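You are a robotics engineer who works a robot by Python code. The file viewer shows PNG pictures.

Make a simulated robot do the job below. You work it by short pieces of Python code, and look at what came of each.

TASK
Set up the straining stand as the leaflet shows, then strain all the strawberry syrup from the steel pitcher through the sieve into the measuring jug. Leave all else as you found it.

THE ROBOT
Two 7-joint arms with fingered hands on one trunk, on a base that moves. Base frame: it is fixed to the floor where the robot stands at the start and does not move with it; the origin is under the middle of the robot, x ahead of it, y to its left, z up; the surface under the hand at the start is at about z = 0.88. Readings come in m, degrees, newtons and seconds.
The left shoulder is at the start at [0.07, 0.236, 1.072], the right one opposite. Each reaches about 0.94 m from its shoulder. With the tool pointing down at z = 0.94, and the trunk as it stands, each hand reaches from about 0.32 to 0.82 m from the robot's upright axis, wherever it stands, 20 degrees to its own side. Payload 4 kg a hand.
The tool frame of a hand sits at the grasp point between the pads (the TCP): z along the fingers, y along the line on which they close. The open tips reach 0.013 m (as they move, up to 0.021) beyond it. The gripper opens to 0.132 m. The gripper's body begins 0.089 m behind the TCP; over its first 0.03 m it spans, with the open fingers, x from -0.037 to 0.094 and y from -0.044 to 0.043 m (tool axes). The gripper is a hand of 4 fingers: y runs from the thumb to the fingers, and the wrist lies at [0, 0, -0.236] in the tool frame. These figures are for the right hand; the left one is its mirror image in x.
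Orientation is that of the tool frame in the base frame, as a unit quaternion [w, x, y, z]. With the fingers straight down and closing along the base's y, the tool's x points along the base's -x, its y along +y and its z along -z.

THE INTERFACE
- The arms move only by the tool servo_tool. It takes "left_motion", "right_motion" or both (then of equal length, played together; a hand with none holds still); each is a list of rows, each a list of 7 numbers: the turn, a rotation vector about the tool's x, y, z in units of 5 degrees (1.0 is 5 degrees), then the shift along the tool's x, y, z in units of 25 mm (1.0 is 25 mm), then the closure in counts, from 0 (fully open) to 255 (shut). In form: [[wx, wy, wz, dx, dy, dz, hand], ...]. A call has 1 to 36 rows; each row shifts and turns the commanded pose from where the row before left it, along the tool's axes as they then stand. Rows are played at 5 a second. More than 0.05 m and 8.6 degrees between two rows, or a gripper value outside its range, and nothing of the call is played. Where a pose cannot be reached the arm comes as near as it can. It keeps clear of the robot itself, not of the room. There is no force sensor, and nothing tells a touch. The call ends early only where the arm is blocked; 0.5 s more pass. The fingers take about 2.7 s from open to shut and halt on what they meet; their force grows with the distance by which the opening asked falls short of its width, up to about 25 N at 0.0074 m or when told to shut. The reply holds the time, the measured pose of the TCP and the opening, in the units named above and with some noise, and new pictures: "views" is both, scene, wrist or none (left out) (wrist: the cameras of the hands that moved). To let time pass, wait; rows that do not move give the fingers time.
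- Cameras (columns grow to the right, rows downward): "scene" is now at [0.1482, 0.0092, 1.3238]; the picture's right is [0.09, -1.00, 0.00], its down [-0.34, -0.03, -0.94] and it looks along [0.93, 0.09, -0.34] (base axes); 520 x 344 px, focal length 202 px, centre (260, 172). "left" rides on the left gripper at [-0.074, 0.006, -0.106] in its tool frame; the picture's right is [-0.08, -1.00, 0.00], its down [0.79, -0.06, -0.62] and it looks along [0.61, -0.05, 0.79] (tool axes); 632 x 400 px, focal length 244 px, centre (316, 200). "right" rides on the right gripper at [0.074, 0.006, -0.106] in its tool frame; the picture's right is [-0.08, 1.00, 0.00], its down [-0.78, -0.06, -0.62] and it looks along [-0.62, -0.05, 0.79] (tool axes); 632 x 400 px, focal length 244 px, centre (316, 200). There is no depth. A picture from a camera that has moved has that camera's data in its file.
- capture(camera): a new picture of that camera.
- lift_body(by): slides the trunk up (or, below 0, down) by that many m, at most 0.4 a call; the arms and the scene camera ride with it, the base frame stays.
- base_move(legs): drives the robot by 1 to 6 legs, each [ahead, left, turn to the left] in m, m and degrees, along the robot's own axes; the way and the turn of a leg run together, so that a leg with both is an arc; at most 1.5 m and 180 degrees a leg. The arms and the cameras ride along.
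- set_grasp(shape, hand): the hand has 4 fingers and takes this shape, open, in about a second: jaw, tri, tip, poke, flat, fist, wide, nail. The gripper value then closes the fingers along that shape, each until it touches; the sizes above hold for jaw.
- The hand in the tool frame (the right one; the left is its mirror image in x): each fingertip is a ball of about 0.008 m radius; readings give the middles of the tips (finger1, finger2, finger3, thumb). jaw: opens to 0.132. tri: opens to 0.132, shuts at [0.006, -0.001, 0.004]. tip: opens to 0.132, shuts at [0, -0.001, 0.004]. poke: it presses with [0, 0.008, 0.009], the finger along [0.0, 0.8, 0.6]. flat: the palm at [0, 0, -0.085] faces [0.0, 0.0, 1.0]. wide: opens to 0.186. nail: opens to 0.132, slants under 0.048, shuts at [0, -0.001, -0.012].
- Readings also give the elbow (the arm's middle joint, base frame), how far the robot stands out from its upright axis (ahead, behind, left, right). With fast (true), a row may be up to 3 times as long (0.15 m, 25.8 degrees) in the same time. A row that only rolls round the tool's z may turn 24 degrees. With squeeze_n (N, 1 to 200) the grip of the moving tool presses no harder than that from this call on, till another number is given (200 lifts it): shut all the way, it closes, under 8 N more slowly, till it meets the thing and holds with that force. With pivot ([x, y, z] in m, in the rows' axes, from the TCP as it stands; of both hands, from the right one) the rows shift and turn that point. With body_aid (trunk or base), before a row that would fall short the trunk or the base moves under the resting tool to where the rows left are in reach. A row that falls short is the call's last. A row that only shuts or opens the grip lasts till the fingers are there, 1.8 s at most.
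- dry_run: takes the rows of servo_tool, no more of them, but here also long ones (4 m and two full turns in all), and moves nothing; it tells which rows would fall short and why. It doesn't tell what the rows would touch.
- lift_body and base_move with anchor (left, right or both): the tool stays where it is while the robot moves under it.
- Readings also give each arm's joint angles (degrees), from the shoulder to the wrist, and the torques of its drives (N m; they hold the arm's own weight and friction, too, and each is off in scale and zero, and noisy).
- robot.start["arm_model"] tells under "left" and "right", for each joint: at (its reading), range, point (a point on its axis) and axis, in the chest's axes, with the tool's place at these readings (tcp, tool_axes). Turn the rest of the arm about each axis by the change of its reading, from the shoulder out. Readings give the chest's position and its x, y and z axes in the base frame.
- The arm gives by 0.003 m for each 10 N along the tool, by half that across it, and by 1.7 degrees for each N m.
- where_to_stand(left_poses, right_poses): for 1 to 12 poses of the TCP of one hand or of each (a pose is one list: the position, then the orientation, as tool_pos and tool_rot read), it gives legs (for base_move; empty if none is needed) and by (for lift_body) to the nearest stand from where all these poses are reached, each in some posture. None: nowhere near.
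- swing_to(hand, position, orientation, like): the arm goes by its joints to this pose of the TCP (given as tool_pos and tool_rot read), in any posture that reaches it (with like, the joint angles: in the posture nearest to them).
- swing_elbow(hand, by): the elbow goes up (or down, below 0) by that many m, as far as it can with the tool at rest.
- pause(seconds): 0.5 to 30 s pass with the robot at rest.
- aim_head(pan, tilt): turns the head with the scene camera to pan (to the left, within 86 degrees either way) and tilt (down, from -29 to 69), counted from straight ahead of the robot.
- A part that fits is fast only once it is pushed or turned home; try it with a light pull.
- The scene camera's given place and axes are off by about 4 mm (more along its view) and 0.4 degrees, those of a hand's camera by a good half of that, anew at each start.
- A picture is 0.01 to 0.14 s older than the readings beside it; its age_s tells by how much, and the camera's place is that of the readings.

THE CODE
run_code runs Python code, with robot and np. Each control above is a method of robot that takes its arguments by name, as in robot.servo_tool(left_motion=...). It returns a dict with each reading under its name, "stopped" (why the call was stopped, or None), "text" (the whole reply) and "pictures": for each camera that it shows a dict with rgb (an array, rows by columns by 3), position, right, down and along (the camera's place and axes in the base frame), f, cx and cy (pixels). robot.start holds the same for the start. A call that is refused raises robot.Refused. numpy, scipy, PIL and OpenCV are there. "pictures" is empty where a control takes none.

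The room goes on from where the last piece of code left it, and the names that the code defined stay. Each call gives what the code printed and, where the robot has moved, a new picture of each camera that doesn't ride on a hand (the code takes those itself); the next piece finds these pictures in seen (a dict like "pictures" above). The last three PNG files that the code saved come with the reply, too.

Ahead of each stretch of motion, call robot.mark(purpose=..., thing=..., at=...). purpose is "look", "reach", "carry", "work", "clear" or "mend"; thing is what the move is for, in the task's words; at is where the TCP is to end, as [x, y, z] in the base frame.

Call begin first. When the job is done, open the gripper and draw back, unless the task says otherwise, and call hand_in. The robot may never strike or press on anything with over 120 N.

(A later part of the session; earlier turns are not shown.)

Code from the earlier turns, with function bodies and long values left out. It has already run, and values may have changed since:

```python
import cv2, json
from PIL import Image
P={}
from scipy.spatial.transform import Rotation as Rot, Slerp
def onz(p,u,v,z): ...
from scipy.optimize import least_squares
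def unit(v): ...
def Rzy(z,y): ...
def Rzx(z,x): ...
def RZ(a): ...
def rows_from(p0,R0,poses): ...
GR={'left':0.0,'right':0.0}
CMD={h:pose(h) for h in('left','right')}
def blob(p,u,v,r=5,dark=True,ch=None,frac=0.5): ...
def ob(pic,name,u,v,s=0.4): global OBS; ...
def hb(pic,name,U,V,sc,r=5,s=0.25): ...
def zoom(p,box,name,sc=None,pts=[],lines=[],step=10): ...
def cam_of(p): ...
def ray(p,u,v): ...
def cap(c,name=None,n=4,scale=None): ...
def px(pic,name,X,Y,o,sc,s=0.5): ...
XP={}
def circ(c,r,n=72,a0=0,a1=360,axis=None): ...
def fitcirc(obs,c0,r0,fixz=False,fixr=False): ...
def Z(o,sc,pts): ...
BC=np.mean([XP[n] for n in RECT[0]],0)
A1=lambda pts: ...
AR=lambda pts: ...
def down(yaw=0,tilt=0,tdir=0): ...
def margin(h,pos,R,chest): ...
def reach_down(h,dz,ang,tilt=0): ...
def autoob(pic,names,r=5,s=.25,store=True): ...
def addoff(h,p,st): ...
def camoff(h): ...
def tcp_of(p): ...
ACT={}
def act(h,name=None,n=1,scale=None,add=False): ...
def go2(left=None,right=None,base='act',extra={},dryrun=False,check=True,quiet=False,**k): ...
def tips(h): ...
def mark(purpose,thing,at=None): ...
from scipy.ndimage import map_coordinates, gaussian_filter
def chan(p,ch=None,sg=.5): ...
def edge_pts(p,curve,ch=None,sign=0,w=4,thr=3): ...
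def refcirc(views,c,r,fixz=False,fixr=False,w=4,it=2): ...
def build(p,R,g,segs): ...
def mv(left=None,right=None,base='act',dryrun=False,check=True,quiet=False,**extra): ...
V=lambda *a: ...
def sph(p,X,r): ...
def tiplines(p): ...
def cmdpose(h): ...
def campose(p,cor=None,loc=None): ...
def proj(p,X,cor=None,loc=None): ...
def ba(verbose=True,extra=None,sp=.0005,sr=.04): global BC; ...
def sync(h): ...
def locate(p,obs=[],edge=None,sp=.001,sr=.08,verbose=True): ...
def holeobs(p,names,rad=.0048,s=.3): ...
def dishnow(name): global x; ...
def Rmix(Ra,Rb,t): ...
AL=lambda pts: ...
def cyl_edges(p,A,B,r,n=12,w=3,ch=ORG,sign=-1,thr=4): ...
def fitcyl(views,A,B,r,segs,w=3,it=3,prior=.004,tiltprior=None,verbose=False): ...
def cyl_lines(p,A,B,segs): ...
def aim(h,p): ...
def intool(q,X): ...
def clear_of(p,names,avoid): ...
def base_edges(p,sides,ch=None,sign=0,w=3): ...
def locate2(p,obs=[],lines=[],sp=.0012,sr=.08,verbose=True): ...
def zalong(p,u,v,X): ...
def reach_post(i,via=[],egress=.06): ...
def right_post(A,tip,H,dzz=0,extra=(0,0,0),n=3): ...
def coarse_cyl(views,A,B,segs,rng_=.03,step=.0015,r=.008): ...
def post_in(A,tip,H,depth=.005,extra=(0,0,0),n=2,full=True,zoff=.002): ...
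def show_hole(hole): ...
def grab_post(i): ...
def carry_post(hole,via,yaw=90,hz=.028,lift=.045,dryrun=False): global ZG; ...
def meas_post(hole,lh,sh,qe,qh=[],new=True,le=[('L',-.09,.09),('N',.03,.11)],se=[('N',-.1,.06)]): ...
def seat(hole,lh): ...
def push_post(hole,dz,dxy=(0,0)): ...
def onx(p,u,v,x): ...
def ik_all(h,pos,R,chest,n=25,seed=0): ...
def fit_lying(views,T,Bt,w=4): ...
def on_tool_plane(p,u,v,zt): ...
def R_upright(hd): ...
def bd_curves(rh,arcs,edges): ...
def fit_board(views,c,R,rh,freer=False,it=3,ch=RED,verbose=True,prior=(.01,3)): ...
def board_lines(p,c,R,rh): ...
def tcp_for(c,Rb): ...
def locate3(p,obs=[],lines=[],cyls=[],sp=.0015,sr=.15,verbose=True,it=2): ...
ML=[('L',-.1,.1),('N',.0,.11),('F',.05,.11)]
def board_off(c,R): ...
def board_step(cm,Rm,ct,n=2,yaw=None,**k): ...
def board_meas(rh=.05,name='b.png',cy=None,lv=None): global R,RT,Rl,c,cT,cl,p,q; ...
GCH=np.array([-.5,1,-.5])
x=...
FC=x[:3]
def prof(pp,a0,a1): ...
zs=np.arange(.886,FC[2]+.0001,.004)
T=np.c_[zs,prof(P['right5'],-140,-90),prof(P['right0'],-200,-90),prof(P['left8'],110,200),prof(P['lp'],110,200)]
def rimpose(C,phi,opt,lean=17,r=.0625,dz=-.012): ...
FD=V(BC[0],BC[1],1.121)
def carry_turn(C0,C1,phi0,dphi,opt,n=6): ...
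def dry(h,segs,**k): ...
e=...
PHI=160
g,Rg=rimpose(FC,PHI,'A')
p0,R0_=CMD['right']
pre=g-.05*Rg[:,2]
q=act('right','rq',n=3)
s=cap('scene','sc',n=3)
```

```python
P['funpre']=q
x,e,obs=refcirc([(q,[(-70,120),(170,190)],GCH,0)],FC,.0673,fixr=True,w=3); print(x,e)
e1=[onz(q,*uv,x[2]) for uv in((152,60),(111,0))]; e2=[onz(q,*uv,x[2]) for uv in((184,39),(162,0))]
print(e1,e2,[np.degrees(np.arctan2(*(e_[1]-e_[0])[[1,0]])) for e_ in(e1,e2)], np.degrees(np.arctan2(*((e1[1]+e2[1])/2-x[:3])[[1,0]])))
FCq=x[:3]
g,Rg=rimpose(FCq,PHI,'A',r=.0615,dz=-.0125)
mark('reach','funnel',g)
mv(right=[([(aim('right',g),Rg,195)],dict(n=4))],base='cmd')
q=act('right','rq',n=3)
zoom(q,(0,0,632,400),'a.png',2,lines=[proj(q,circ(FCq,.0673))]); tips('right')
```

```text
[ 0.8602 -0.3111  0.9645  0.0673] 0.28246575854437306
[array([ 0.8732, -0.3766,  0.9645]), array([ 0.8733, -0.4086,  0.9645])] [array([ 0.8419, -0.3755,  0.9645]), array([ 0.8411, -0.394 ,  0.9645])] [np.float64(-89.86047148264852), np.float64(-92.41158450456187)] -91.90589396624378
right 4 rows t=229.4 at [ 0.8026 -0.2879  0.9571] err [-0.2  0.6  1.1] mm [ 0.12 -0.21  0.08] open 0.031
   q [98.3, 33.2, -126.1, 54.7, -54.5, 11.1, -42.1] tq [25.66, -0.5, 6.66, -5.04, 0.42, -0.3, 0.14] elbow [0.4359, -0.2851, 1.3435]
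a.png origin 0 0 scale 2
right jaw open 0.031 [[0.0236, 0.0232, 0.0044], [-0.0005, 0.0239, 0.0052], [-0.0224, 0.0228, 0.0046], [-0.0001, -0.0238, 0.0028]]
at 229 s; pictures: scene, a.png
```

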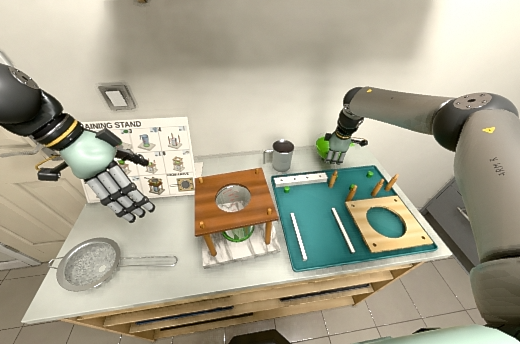

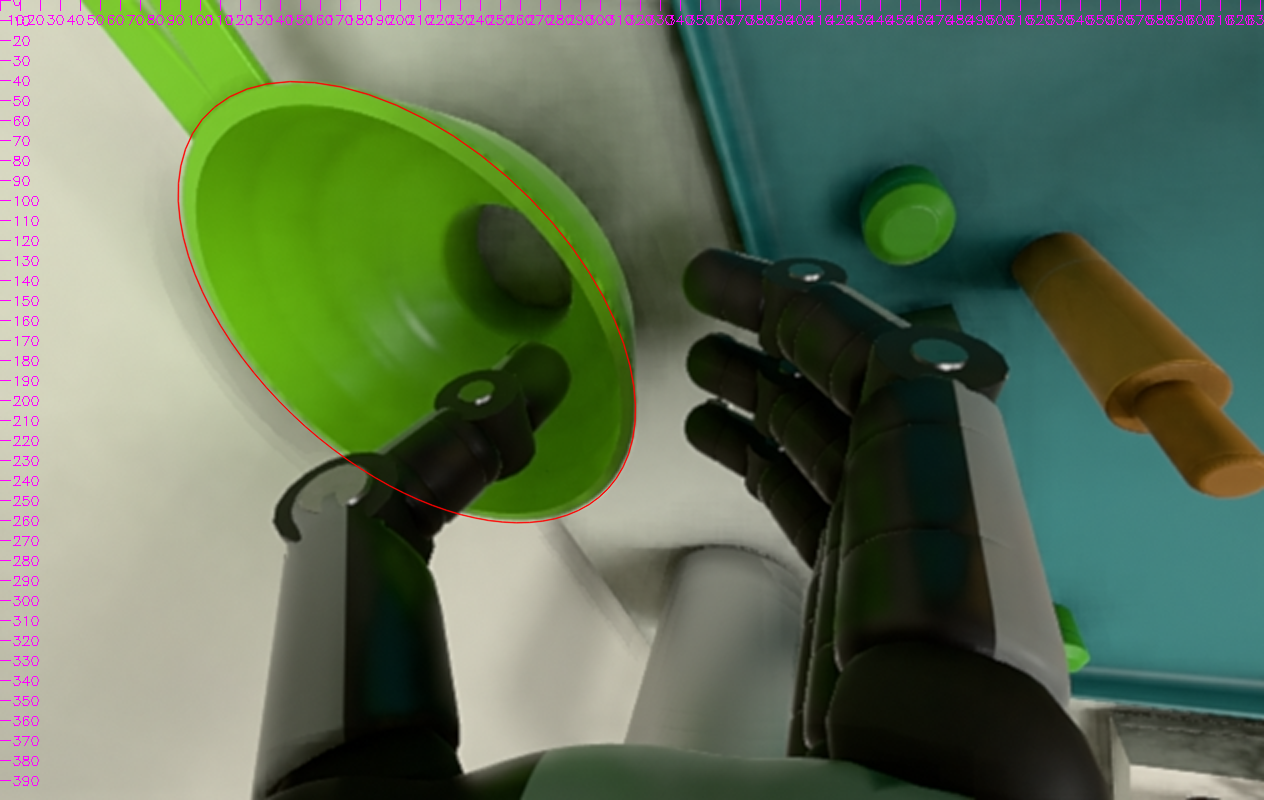

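```python
def fit_ring(views,c,ax,r,it=3,w=6,prior=(.01,6),freer=False):
    """tilted circle; views: (pic,arcs,ch,sign); arcs in degrees about Rzx(ax,+X)"""
    c0=np.array(c,float);R0=Rzx(ax,[1,0,0]);x=np.zeros(6)
    pose=lambda x:(c0+x[:3],R0@Rot.from_rotvec([x[3],x[4],0]).as_matrix())
    for i in range(it):
        c,R=pose(x);data=[]
        for p,arcs,ch,sign in views:
            pts=[]
            for a0,a1 in arcs: pts+=edge_pts(p,proj(p,c+circ(V(0,0,0),r+x[5],max(3,int((a1-a0)/4)),a0,a1)@R.T)[::-1],ch,sign,w if i==0 else 2,2)
            if pts: data.append((p,np.array(pts)))
        def f(x):
            c,R=pose(x);res=list(x[:3]/prior[0])+list(x[3:5]/np.radians(prior[1]))+[x[5]/(.003 if freer else 1e-6)]
            for p,pts in data:
                C=proj(p,c+circ(V(0,0,0),r+x[5],721)@R.T); D=pts[:,None]-C[None,:-1]; i_=(D**2).sum(2).argmin(1)
                t=C[i_+1]-C[i_];t/=np.linalg.norm(t,axis=1)[:,None];e=pts-C[i_]
                res+=list((t[:,0]*e[:,1]-t[:,1]*e[:,0])/.35/np.sqrt(max(1,len(pts)/20)))
            return np.array(res)
        s=least_squares(f,x,x_scale=1e-3,loss='cauchy',f_scale=1,diff_step=None);x=s.x
    c,R=pose(x);print('ring c',c,'tilt',np.degrees(R[:2,2]).round(2),'r',round(r+x[5],4),'rms',np.sqrt(np.mean(s.fun[6:]**2)).round(2))
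    return c,R[:,2],data
mv(right=[255],base='cmd',squeeze_n=15); tips('right')
q=act('right','rq',n=2); q['loc']=np.zeros(6)
fc,fa,data=fit_ring([(q,[(-80,30),(75,110),(190,215)],GCH,0)],FCq,[0,0,1],.0667)
fT=intool(q,fc); aT=ACT['right'][1].T@fa; tabT=ACT['right'][1].T@V(np.cos(np.radians(-91.5)),np.sin(np.radians(-91.5)),0)
a1=zoom(q,(0,0,480,300),None,2)
mark('carry','funnel',CMD['right'][0]+[-.01,0,.04])
mv(right=[([(CMD['right'][0]+[-.008,0.002,.04],)],dict(n=3))],base='cmd'); tips('right')
q=act('right','rq',n=2); q['loc']=np.zeros(6); tp,tR=ACT['right']
fc,fa,data=fit_ring([(q,[(-80,30),(75,110),(190,215)],GCH,0)],tp+tR@fT,tR@aT,.0667,w=10)
a2=zoom(q,(0,0,480,300),None,2,lines=[proj(q,circ(fc,.0667,axis=fa))],pts=data[0][1])
Image.fromarray(np.hstack([a1,a2])).save('a.png')
```

```text
right 1 rows t=231.3 at [ 0.804  -0.2885  0.9576] err [1.3 0.  1.6] mm [ 0.03 -0.4   0.01] open 0.0
   q [98.4, 33.2, -126.1, 54.8, -54.5, 11.0, -42.1] tq [25.38, -0.94, 6.32, -5.54, 0.38, -0.19, 0.05] elbow [0.4359, -0.2851, 1.3435]
right jaw open 0.0 [[0.0227, 0.0044, 0.0047], [0.0, 0.007, 0.0054], [-0.0225, 0.0061, 0.0061], [0.0001, -0.0106, 0.0038]]
ring c [ 0.8599 -0.3133  0.964 ] tilt [-0.76  0.15] r 0.0667 rms 0.62
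right 3 rows t=232.4 at [ 0.7967 -0.2857  0.9971] err [1.9 0.7 1.1] mm [ 0.22 -0.28  0.07] open 0.0
   q [103.0, 35.3, -125.1, 59.5, -58.5, 10.3, -41.6] tq [25.93, -0.98, 7.51, -5.15, 0.34, -0.3, 0.14] elbow [0.4281, -0.2975, 1.3673]
right jaw open 0.0 [[0.0234, 0.0025, 0.0047], [0.0, 0.0074, 0.0053], [-0.0231, 0.0043, 0.0056], [-0.0001, -0.0092, 0.0027]]
ring c [ 0.8491 -0.3104  1.0047] tilt [-2.37  0.01] r 0.0667 rms 0.62
at 232 s; pictures: scene, a.png
```

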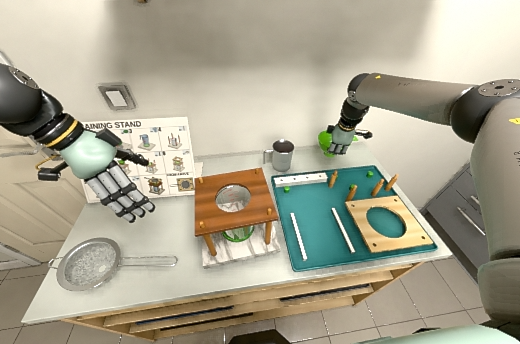

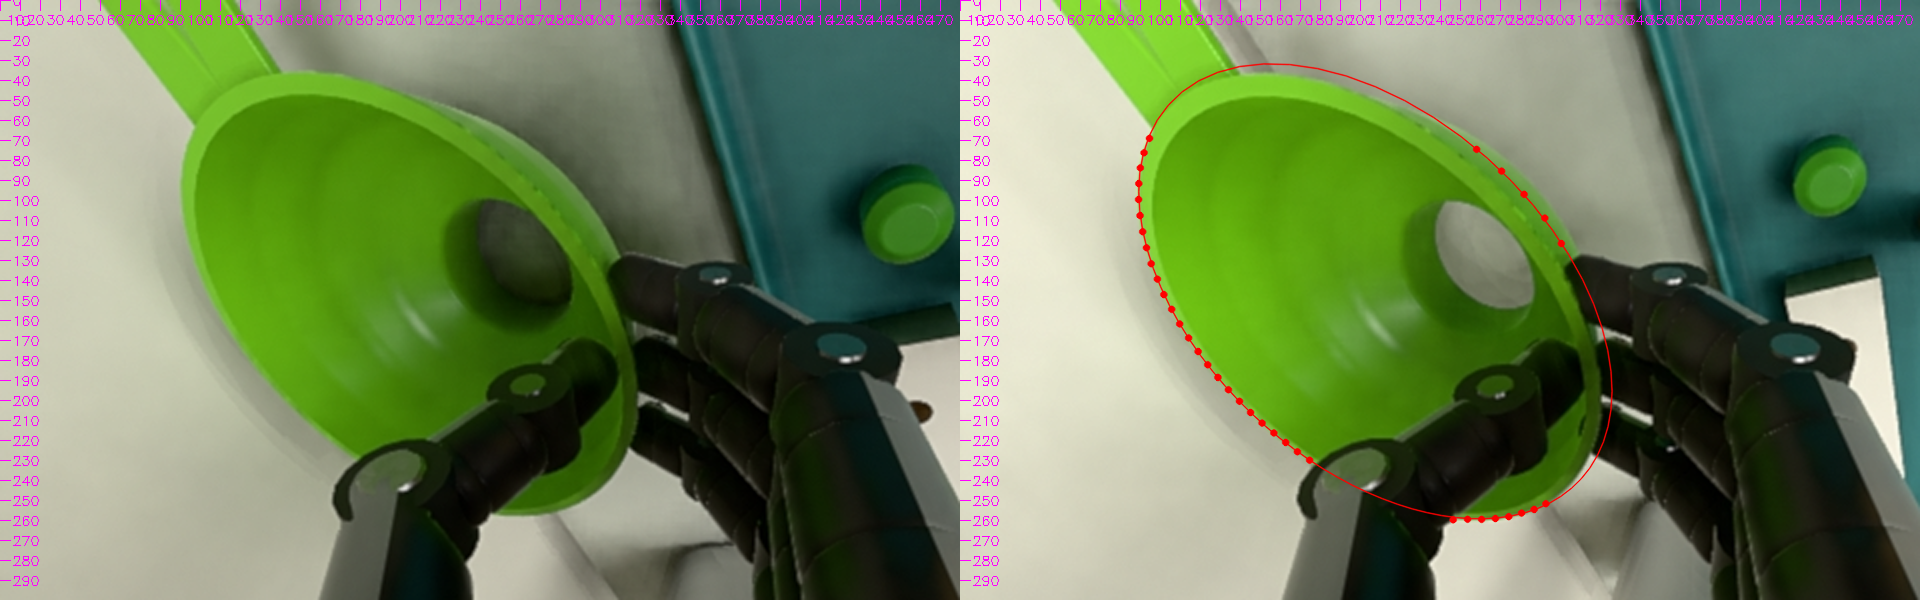

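```python
G1=np.array([1.,0,0])
q0=P['funpre']; q0['loc']=np.zeros(6)
FA=[(-40,130),(190,330)]
fc0,fa0,data=fit_ring([(q0,[(60,300)],G1,1)],FCq,[0,0,1],.062,w=3,freer=True,prior=(.001,.1))
FV=[(-50,25),(120,160),(185,300)]
fc,fa,data=fit_ring([(q,[(190,380)],G1,1),(q,[(75,110)],G1,1)],tp+tR@(tcp_of(q0)[1].T@V(0,0,0))+(FCq-g),[0,0,1],.0620,w=6)
zoom(q,(0,0,480,300),'a.png',3,lines=[proj(q,circ(fc,.0620,axis=fa))],pts=[x for d in data for x in d[1]]);
```

```text
ring c [ 0.8603 -0.3108  0.9647] tilt [-0.01 -0.  ] r 0.0636 rms 0.24
ring c [ 0.8502 -0.3073  1.0086] tilt [-0.24  1.75] r 0.062 rms 1.59
a.png origin 0 0 scale 3
at 232 s; pictures: a.png
```

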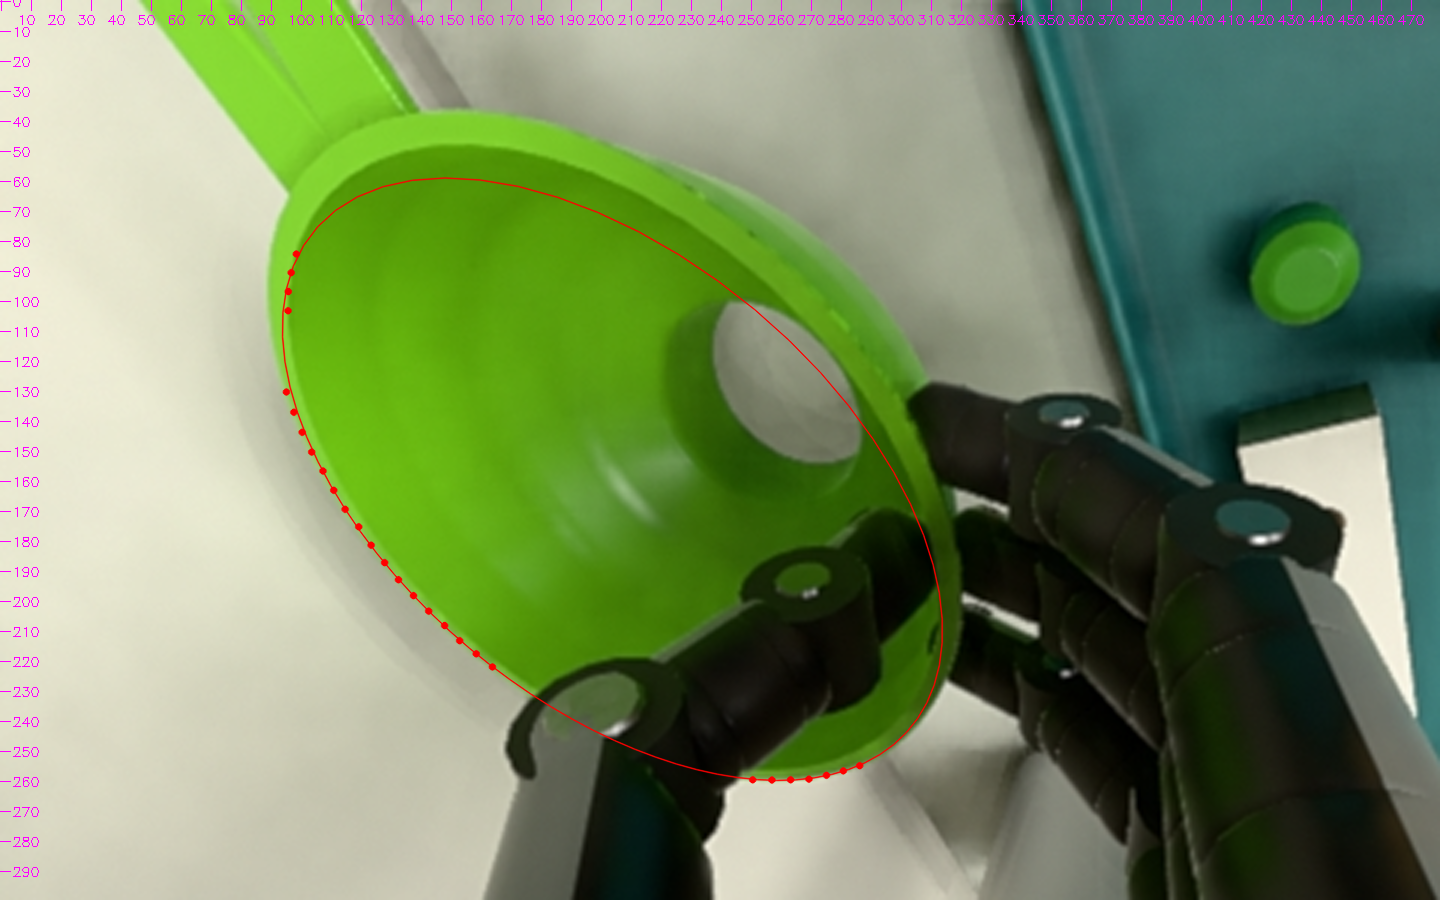

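```python
fc,fa,data=fit_ring([(q,[(165,290)],G1,1),(q,[(290,375)],GCH,-1)],tp+(FCq-g)+[0,-.002,0],[0,0,1],.0636,w=6,it=2)
fc,fa,data=fit_ring([(q,[(165,375),(78,105)],G1,1)],fc,fa,.0636,w=2)
zoom(q,(0,0,480,300),'a.png',3,lines=[proj(q,circ(fc,.0636,axis=fa))],pts=[x for d in data for x in d[1]]);
```

```text
ring c [ 0.8513 -0.3106  1.0091] tilt [ 1.26 -0.54] r 0.0636 rms 1.6
ring c [ 0.8513 -0.3114  1.0083] tilt [ 0.61 -0.68] r 0.0636 rms 0.98
a.png origin 0 0 scale 3
at 232 s; pictures: a.png
```

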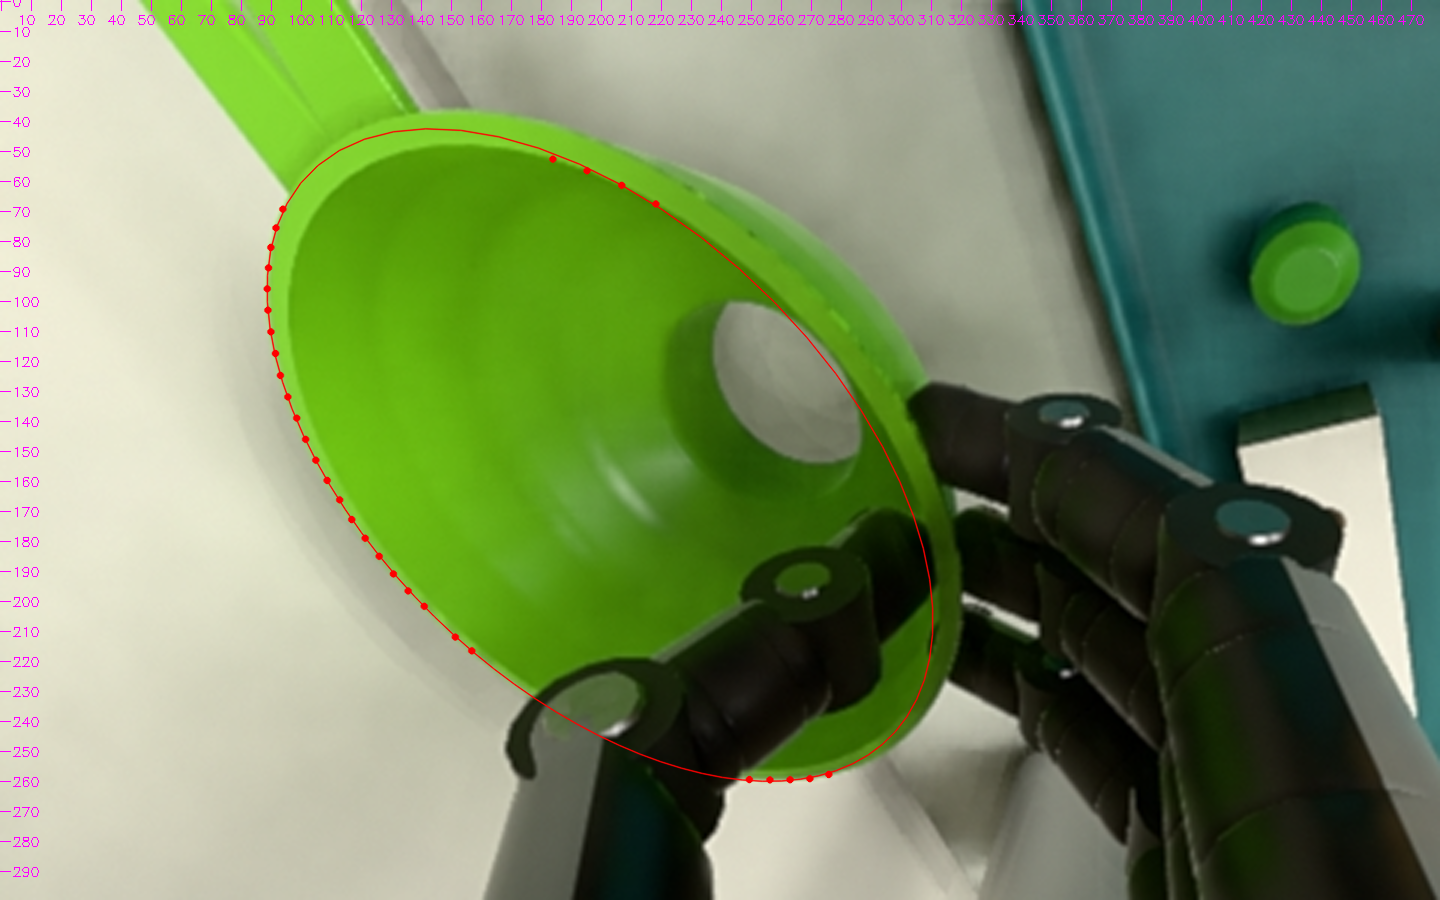

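```python
def fit_ring(views,c,ax,it=3,w=6,prior=(.01,6),verbose=True):
    """tilted circles about one axis; views: (pic,arcs,ch,sign,r[,dz])"""
    c0=np.array(c,float);R0=Rzx(ax,[1,0,0]);x=np.zeros(5)
    pose=lambda x:(c0+x[:3],R0@Rot.from_rotvec([x[3],x[4],0]).as_matrix())
    for i in range(it):
        c,R=pose(x);data=[]
        for vw in views:
            p,arcs,ch,sign,r=vw[:5]; dz=vw[5] if len(vw)>5 else 0; pts=[]
            for a0,a1 in arcs: pts+=edge_pts(p,proj(p,c+circ(V(0,0,dz),r,max(3,int((a1-a0)/4)),a0,a1)@R.T)[::-1],ch,sign,w if i==0 else 2,2)
            if pts: data.append((p,np.array(pts),r,dz))
        def f(x):
            c,R=pose(x);res=list(x[:3]/prior[0])+list(x[3:5]/np.radians(prior[1]))
            for p,pts,r,dz in data:
                C=proj(p,c+circ(V(0,0,dz),r,721)@R.T); D=pts[:,None]-C[None,:-1]; i_=(D**2).sum(2).argmin(1)
                t=C[i_+1]-C[i_];t/=np.linalg.norm(t,axis=1)[:,None];e=pts-C[i_]
                res+=list((t[:,0]*e[:,1]-t[:,1]*e[:,0])/.35/np.sqrt(max(1,len(pts)/20)))
            return np.array(res)
        s=least_squares(f,x,x_scale=1e-3,loss='cauchy',f_scale=1);x=s.x
    c,R=pose(x)
    if verbose: print('ring c',c,'tilt',np.degrees(R[:2,2]).round(2),'rms',np.sqrt(np.mean(s.fun[5:]**2)).round(2))
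    return c,R[:,2],data
def fun_views(q,rot=0): 
    A=lambda a,b:(a+rot,b+rot)
    return [(q,[A(165,275)],G1,1,.0636),(q,[A(-70,20),A(78,105)],GCH,-1,.0667)]
fc,fa,data=fit_ring(fun_views(q),tp+(FCq-g)+[0,-.002,0],[0,0,1],w=7,it=4)
zoom(q,(0,0,480,300),'a.png',3,lines=[proj(q,circ(fc,r_,axis=fa)) for r_ in(.0636,.0667)],pts=[x for d in data for x in d[1]]);
```

```text
ring c [ 0.8531 -0.3097  1.0042] tilt [-1.05 -0.07] rms 0.64
a.png origin 0 0 scale 3
at 232 s; pictures: a.png
```

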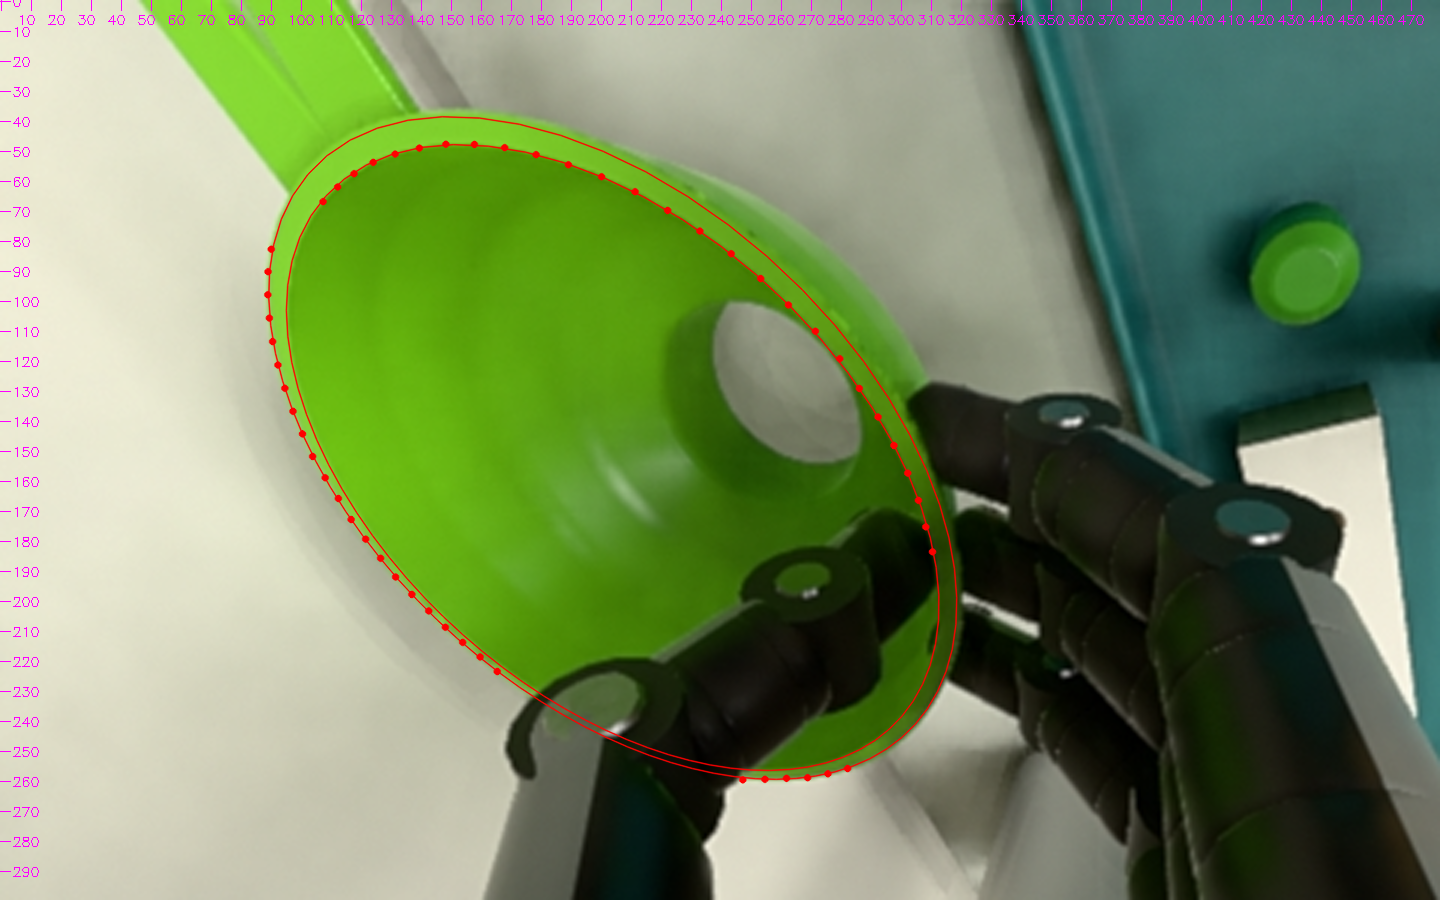

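```python
def onplane(p,uv,c,n):
    o,M=campose(p); d=M@V((uv[0]+.5-p['cx'])/p['f'],(uv[1]+.5-p['cy'])/p['f'],1); return o+d*((c-o)@n)/(d@n)
e1=[onplane(q,uv,fc,fa) for uv in((97,63),(50,0))]; e2=[onplane(q,uv,fc,fa) for uv in((139,37),(113,0))]
tb=unit((e1[0]+e2[0]+e1[1]+e2[1])/4-fc); print('tab',np.degrees(np.arctan2(tb[1],tb[0])))
Rf=Rzx(fa,tb); tp,tR=ACT['right']; oT=tR.T@(fc-tp); oR=tR.T@Rf
def obj_tcp(c,Rb): 
    t=Rb@oR.T; return np.array(c)-t@oT,t
h0=np.degrees(np.arctan2(tb[1],tb[0])); dh=(94.55-h0)
C1=V(BC[0],BC[1],1.2); wp=[]
for t in np.linspace(0,1,9)[1:]:
    C=fc+(C1-fc)*t; C[2]=fc[2]+(C1[2]-fc[2])*min(1,1-(1-min(1,t/.7))**2); wp.append(obj_tcp(C,RZ(h0+dh*t)))
wp.append(obj_tcp(V(BC[0],BC[1],1.132),RZ(94.55)))
mark('carry','funnel',wp[-1][0])
mv(right=[(wp,dict(v=.03,w=7.5,rad=.02))],base='cmd'); tips('right')
q=act('right','rq',n=2); q['loc']=np.zeros(6); tp,tR=ACT['right']
fc,fa,data=fit_ring(fun_views(q,dh),tp+tR@oT,(tR@oR)[:,2],w=4)
p=act('left','lp',n=3)
zoom(q,(0,0,480,300),'a.png',2,lines=[proj(q,circ(fc,r_,axis=fa)) for r_ in(.0636,.0667)]+[proj(q,circ(V(BC[0],BC[1],1.076),.05))]);
zoom(p,(200,90,420,270),'b.png',6,lines=[proj(p,circ(fc,.0667,axis=fa))]);
```

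```text
tab -94.76186216189679
right 30 rows t=239.5 at [0.6102 0.12   1.1265] err [-0.1 -1.8  0.7] mm [-0.18 -0.13 -0.06] open 0.0
   q [129.3, -5.0, -141.3, 76.5, -39.4, 65.5, -171.7] tq [23.01, 3.79, 4.18, -8.79, 0.2, 0.24, 0.06] elbow [0.4146, -0.0667, 1.5141]
right jaw open 0.0 [[0.0234, 0.0025, 0.0047], [0.0, 0.0074, 0.0053], [-0.0231, 0.0043, 0.0056], [-0.0001, -0.0092, 0.0027]]
ring c [0.5511 0.134  1.134 ] tilt [ 0.51 -0.88] rms 1.24
a.png origin 0 0 scale 2
b.png origin 200 90 scale 6
at 240 s; pictures: scene, a.png, b.png
```

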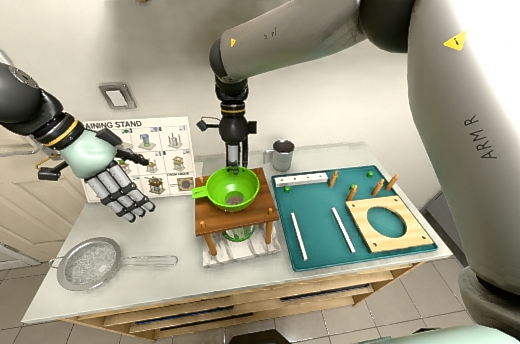

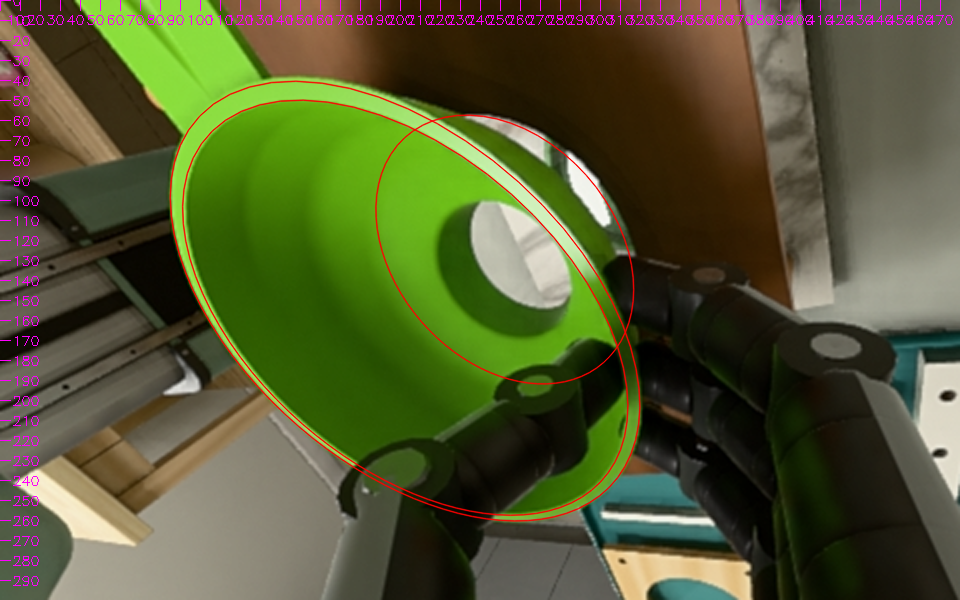

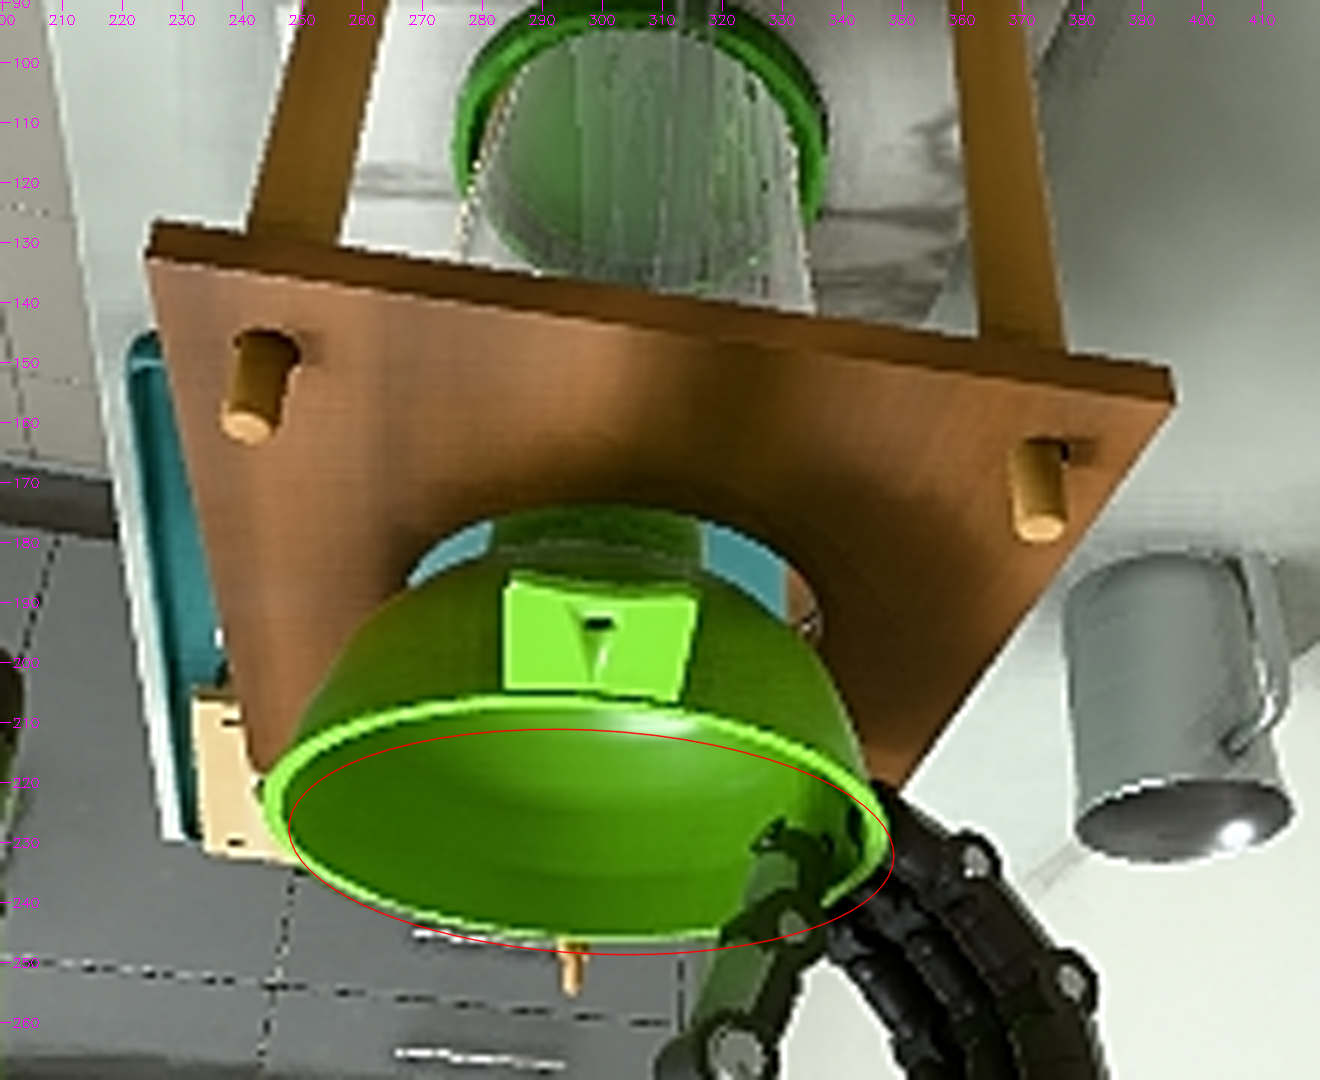

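```python
p['loc']=np.zeros(6); locate3(p,[],ML,[(XP['bFL'],.92,1.04,.0085),(XP['bNL'],.92,1.04,.0085)])
s=cap('scene','sc',n=6)
for r_ in(.0667,.068,.069):
    fl,fal,data=fit_ring([(p,[(110,290)],GCH,0,r_),(p,[(0,70)],G1,0,r_),(s,[(-70,-25),(10,60)],GCH,-1,r_)],fc+[-.002,.002,-.003],[0,0,1],w=4,it=4)
    x=fl
u=proj(s,fl); a1=zoom(s,(u[0]-50,u[1]-40,u[0]+50,u[1]+50),None,10,lines=[proj(s,circ(fl,r_,axis=fal))],pts=data[-1][1])
a2=zoom(p,(230,170,360,260),None,10,lines=[proj(p,circ(fl,r_,axis=fal))],pts=[x for d in data[:2] for x in d[1]])
Image.fromarray(np.hstack([a1,a2])).save('a.png')
```

```text
left loc [ 0.5 -0.4  1.5] [-0.19 -0.02 -0.14] bias 0.03 sd [0.83 0.92 1.01] [0.18 0.08 0.17] rms 0.76
ring c [0.5488 0.1348 1.1332] tilt [0.93 0.68] rms 1.17
ring c [0.5483 0.1333 1.1327] tilt [ 1.31 -0.04] rms 1.02
ring c [0.5468 0.1336 1.1323] tilt [0.15 0.07] rms 0.5
at 240 s; pictures: none, as the robot has not moved
```

```python
print(a1.shape,a2.shape)
Image.fromarray(np.hstack([a1,a2])).save('c.png')
```

```text
(900, 1000, 3) (900, 1300, 3)
at 240 s; pictures: none, as the robot has not moved
```

```python
Image.fromarray(cv2.resize(np.hstack([a1,a2]),None,fx=.75,fy=.75,interpolation=cv2.INTER_AREA)).save('a.png')
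```

```text
at 240 s; pictures: a.png
```

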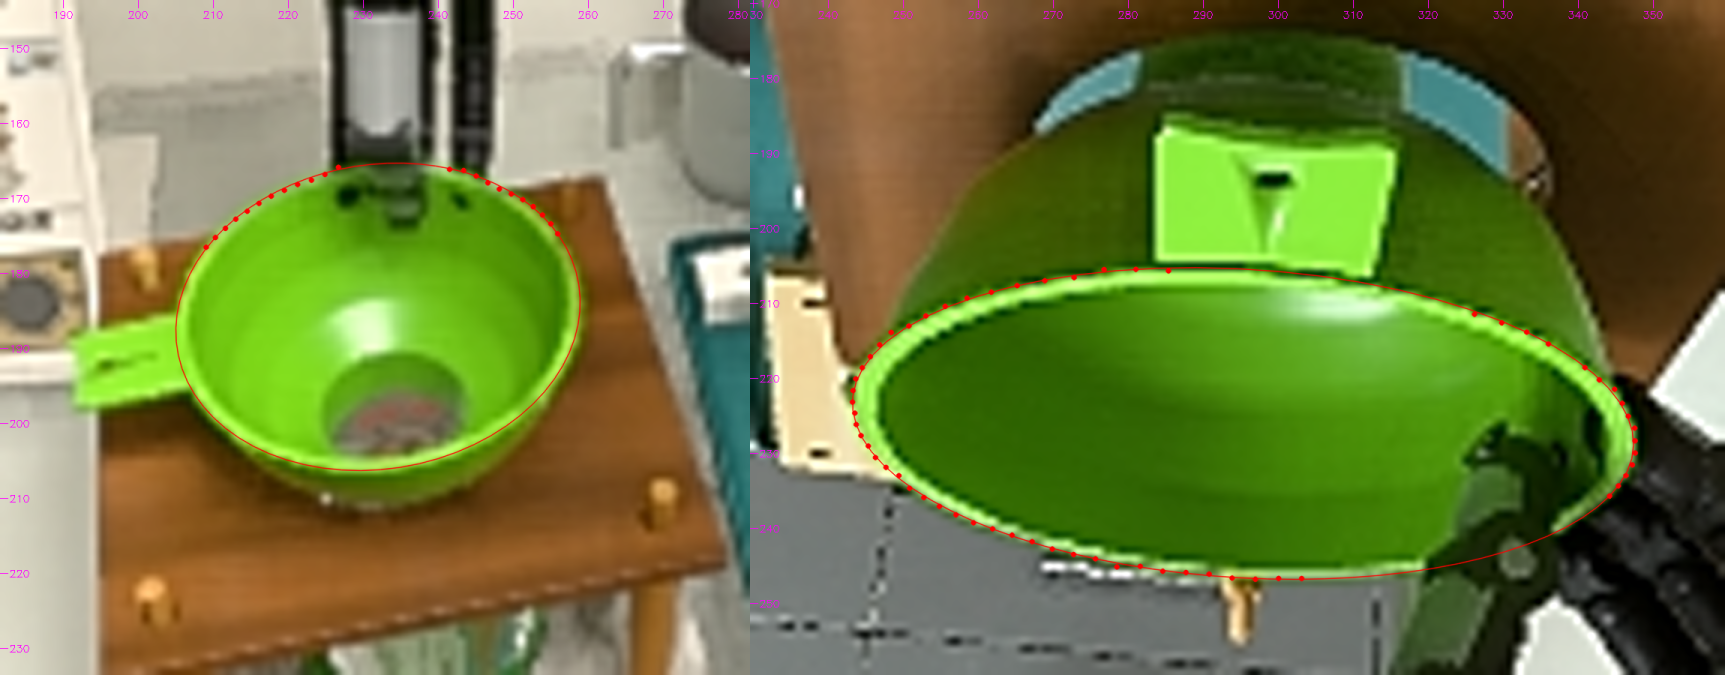

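```python
p0=CMD['right'][0]
mv(right=[([(p0+[.004,.0025,-.003],),(p0+[.004,.0025,-.011],)],dict(n=4))],base='cmd'); tips('right')
def fun_meas(c0):
    global p,s
    p=act('left','lp',n=3); p['loc']=np.zeros(6); locate3(p,[],ML,[(XP['bFL'],.92,1.04,.0085),(XP['bNL'],.92,1.04,.0085)],sr=.05,sp=.0007)
    s=cap('scene','sc',n=6)
    fl,fal,data=fit_ring([(p,[(110,290)],GCH,0,.069),(p,[(0,70)],G1,0,.069),(s,[(-70,-25),(10,60)],GCH,-1,.069)],c0,[0,0,1],w=4,it=4)
    q=act('right','rq',n=2)
    a1=zoom(q,(160,20,400,200),None,4); a2=zoom(p,(230,160,360,250),None,8,lines=[proj(p,circ(fl,.069,axis=fal))])
    Image.fromarray(np.hstack([a1,a2])).save('a.png'); return fl,fal
fl,fal=fun_meas(fl+[.004,.0025,-.011])
```

```text
right 4 rows t=240.6 at [0.6143 0.1237 1.1157] err [ 0.  -0.6  0.8] mm [-0.18 -0.17 -0.02] open 0.0
   q [127.8, -5.7, -141.7, 75.4, -38.9, 64.9, -171.6] tq [22.24, 3.66, 4.3, -8.72, 0.21, 0.42, 0.1] elbow [0.4177, -0.0617, 1.5079]
right jaw open 0.0 [[0.0234, 0.0025, 0.0047], [0.0, 0.0074, 0.0053], [-0.0231, 0.0043, 0.0056], [-0.0001, -0.0092, 0.0027]]
left loc [ 0.1 -1.2  1.2] [-0.04 -0.   -0.01] bias 0.0 sd [0.3  0.44 0.63] [0.07 0.04 0.05] rms 0.73
ring c [0.5509 0.1367 1.1215] tilt [ 1.24 -0.28] rms 0.51
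at 241 s; pictures: scene, a.png
```

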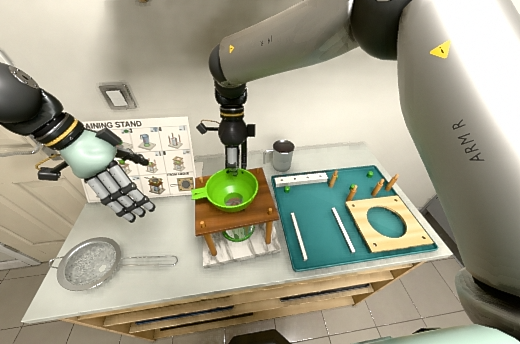

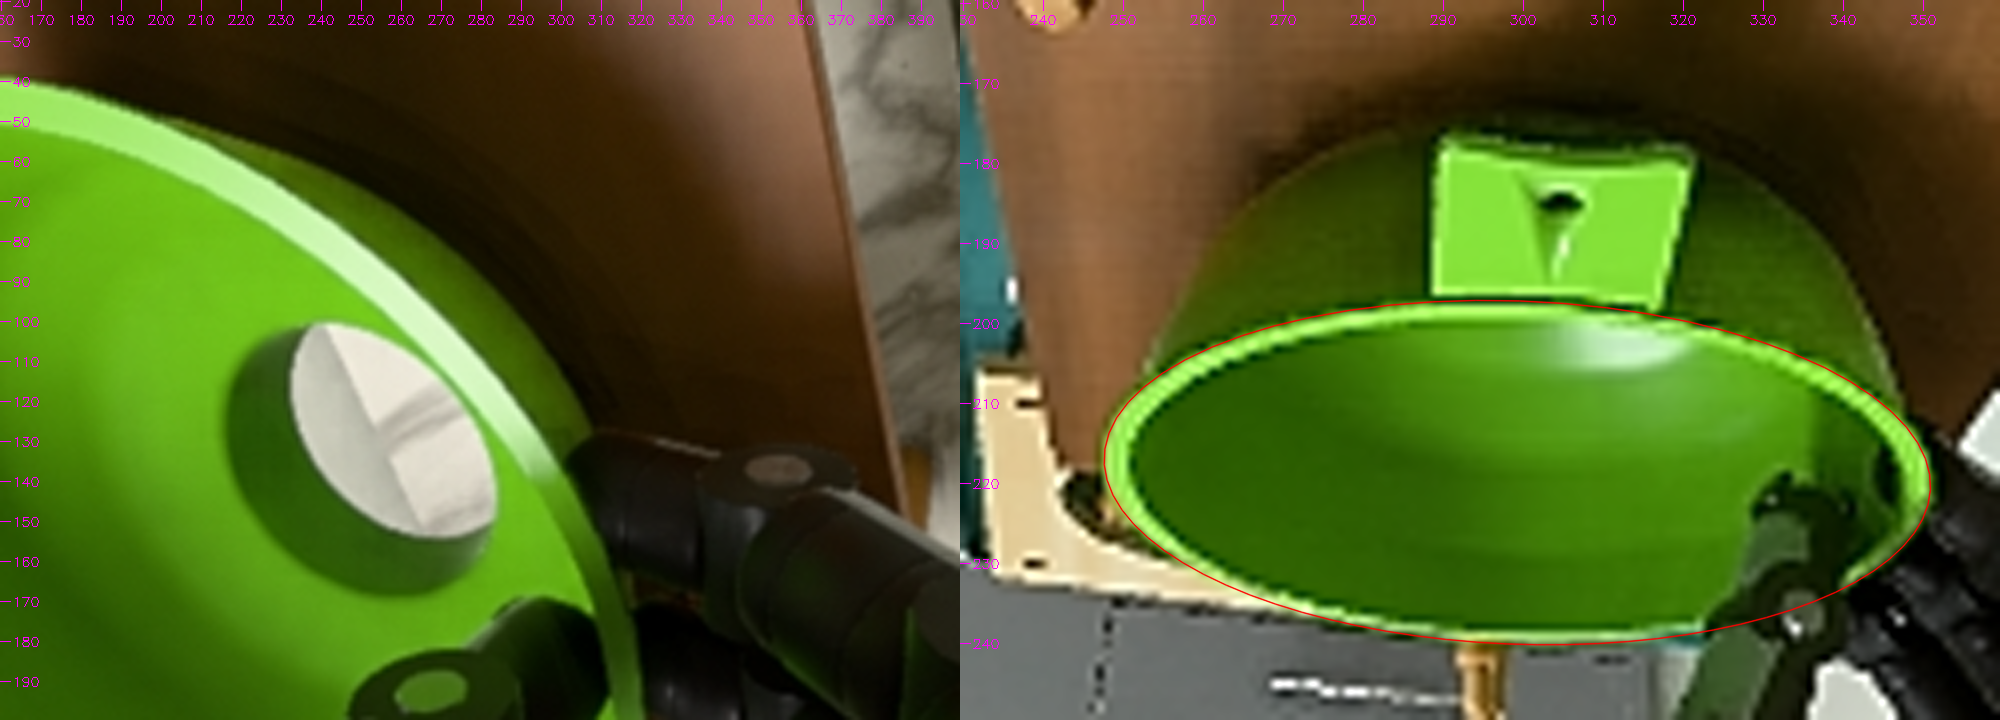

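```python
qa=P['rq']=act('right','rqa',n=2)
p0=CMD['right'][0]
mv(right=[([(p0+[0,0,-.0022],)],dict(n=1))],base='cmd'); tips('right')
fl,fal=fun_meas(fl+[0,0,-.001])
qb=act('right','rq',n=2)
for qq in(qa,qb):
    qq['loc']=np.zeros(6); tp,tR=tcp_of(qq); c_,a_,_=fit_ring(fun_views(qq,dh),tp+tR@oT,(tR@oR)[:,2],w=4,verbose=False); print(intool(qq,c_),np.degrees(tR.T@a_))
```

```text
right 1 rows t=241.2 at [0.6158 0.1229 1.1143] err [ 1.5 -1.4  1.6] mm [-0.13 -0.14 -0.05] open 0.0
   q [127.6, -5.7, -141.8, 75.3, -38.8, 64.9, -171.6] tq [22.19, 3.44, 4.03, -8.5, 0.16, 0.22, 0.05] elbow [0.4242, -0.059, 1.5076]
right jaw open 0.0 [[0.0234, 0.0025, 0.0047], [0.0, 0.0074, 0.0053], [-0.0231, 0.0043, 0.0056], [-0.0001, -0.0092, 0.0027]]
left loc [ 0.  -1.1  1.3] [-0.05 -0.01 -0.01] bias 0.07 sd [0.3  0.44 0.65] [0.07 0.04 0.05] rms 0.72
ring c [0.5514 0.1365 1.121 ] tilt [ 1.83 -0.44] rms 0.47
[ 0.0028 -0.0607  0.0086] [ -0.8155 -14.1809 -55.5071]
[ 0.0029 -0.0607  0.0077] [ -0.87   -13.5538 -55.6628]
at 241 s; pictures: scene, a.png
```

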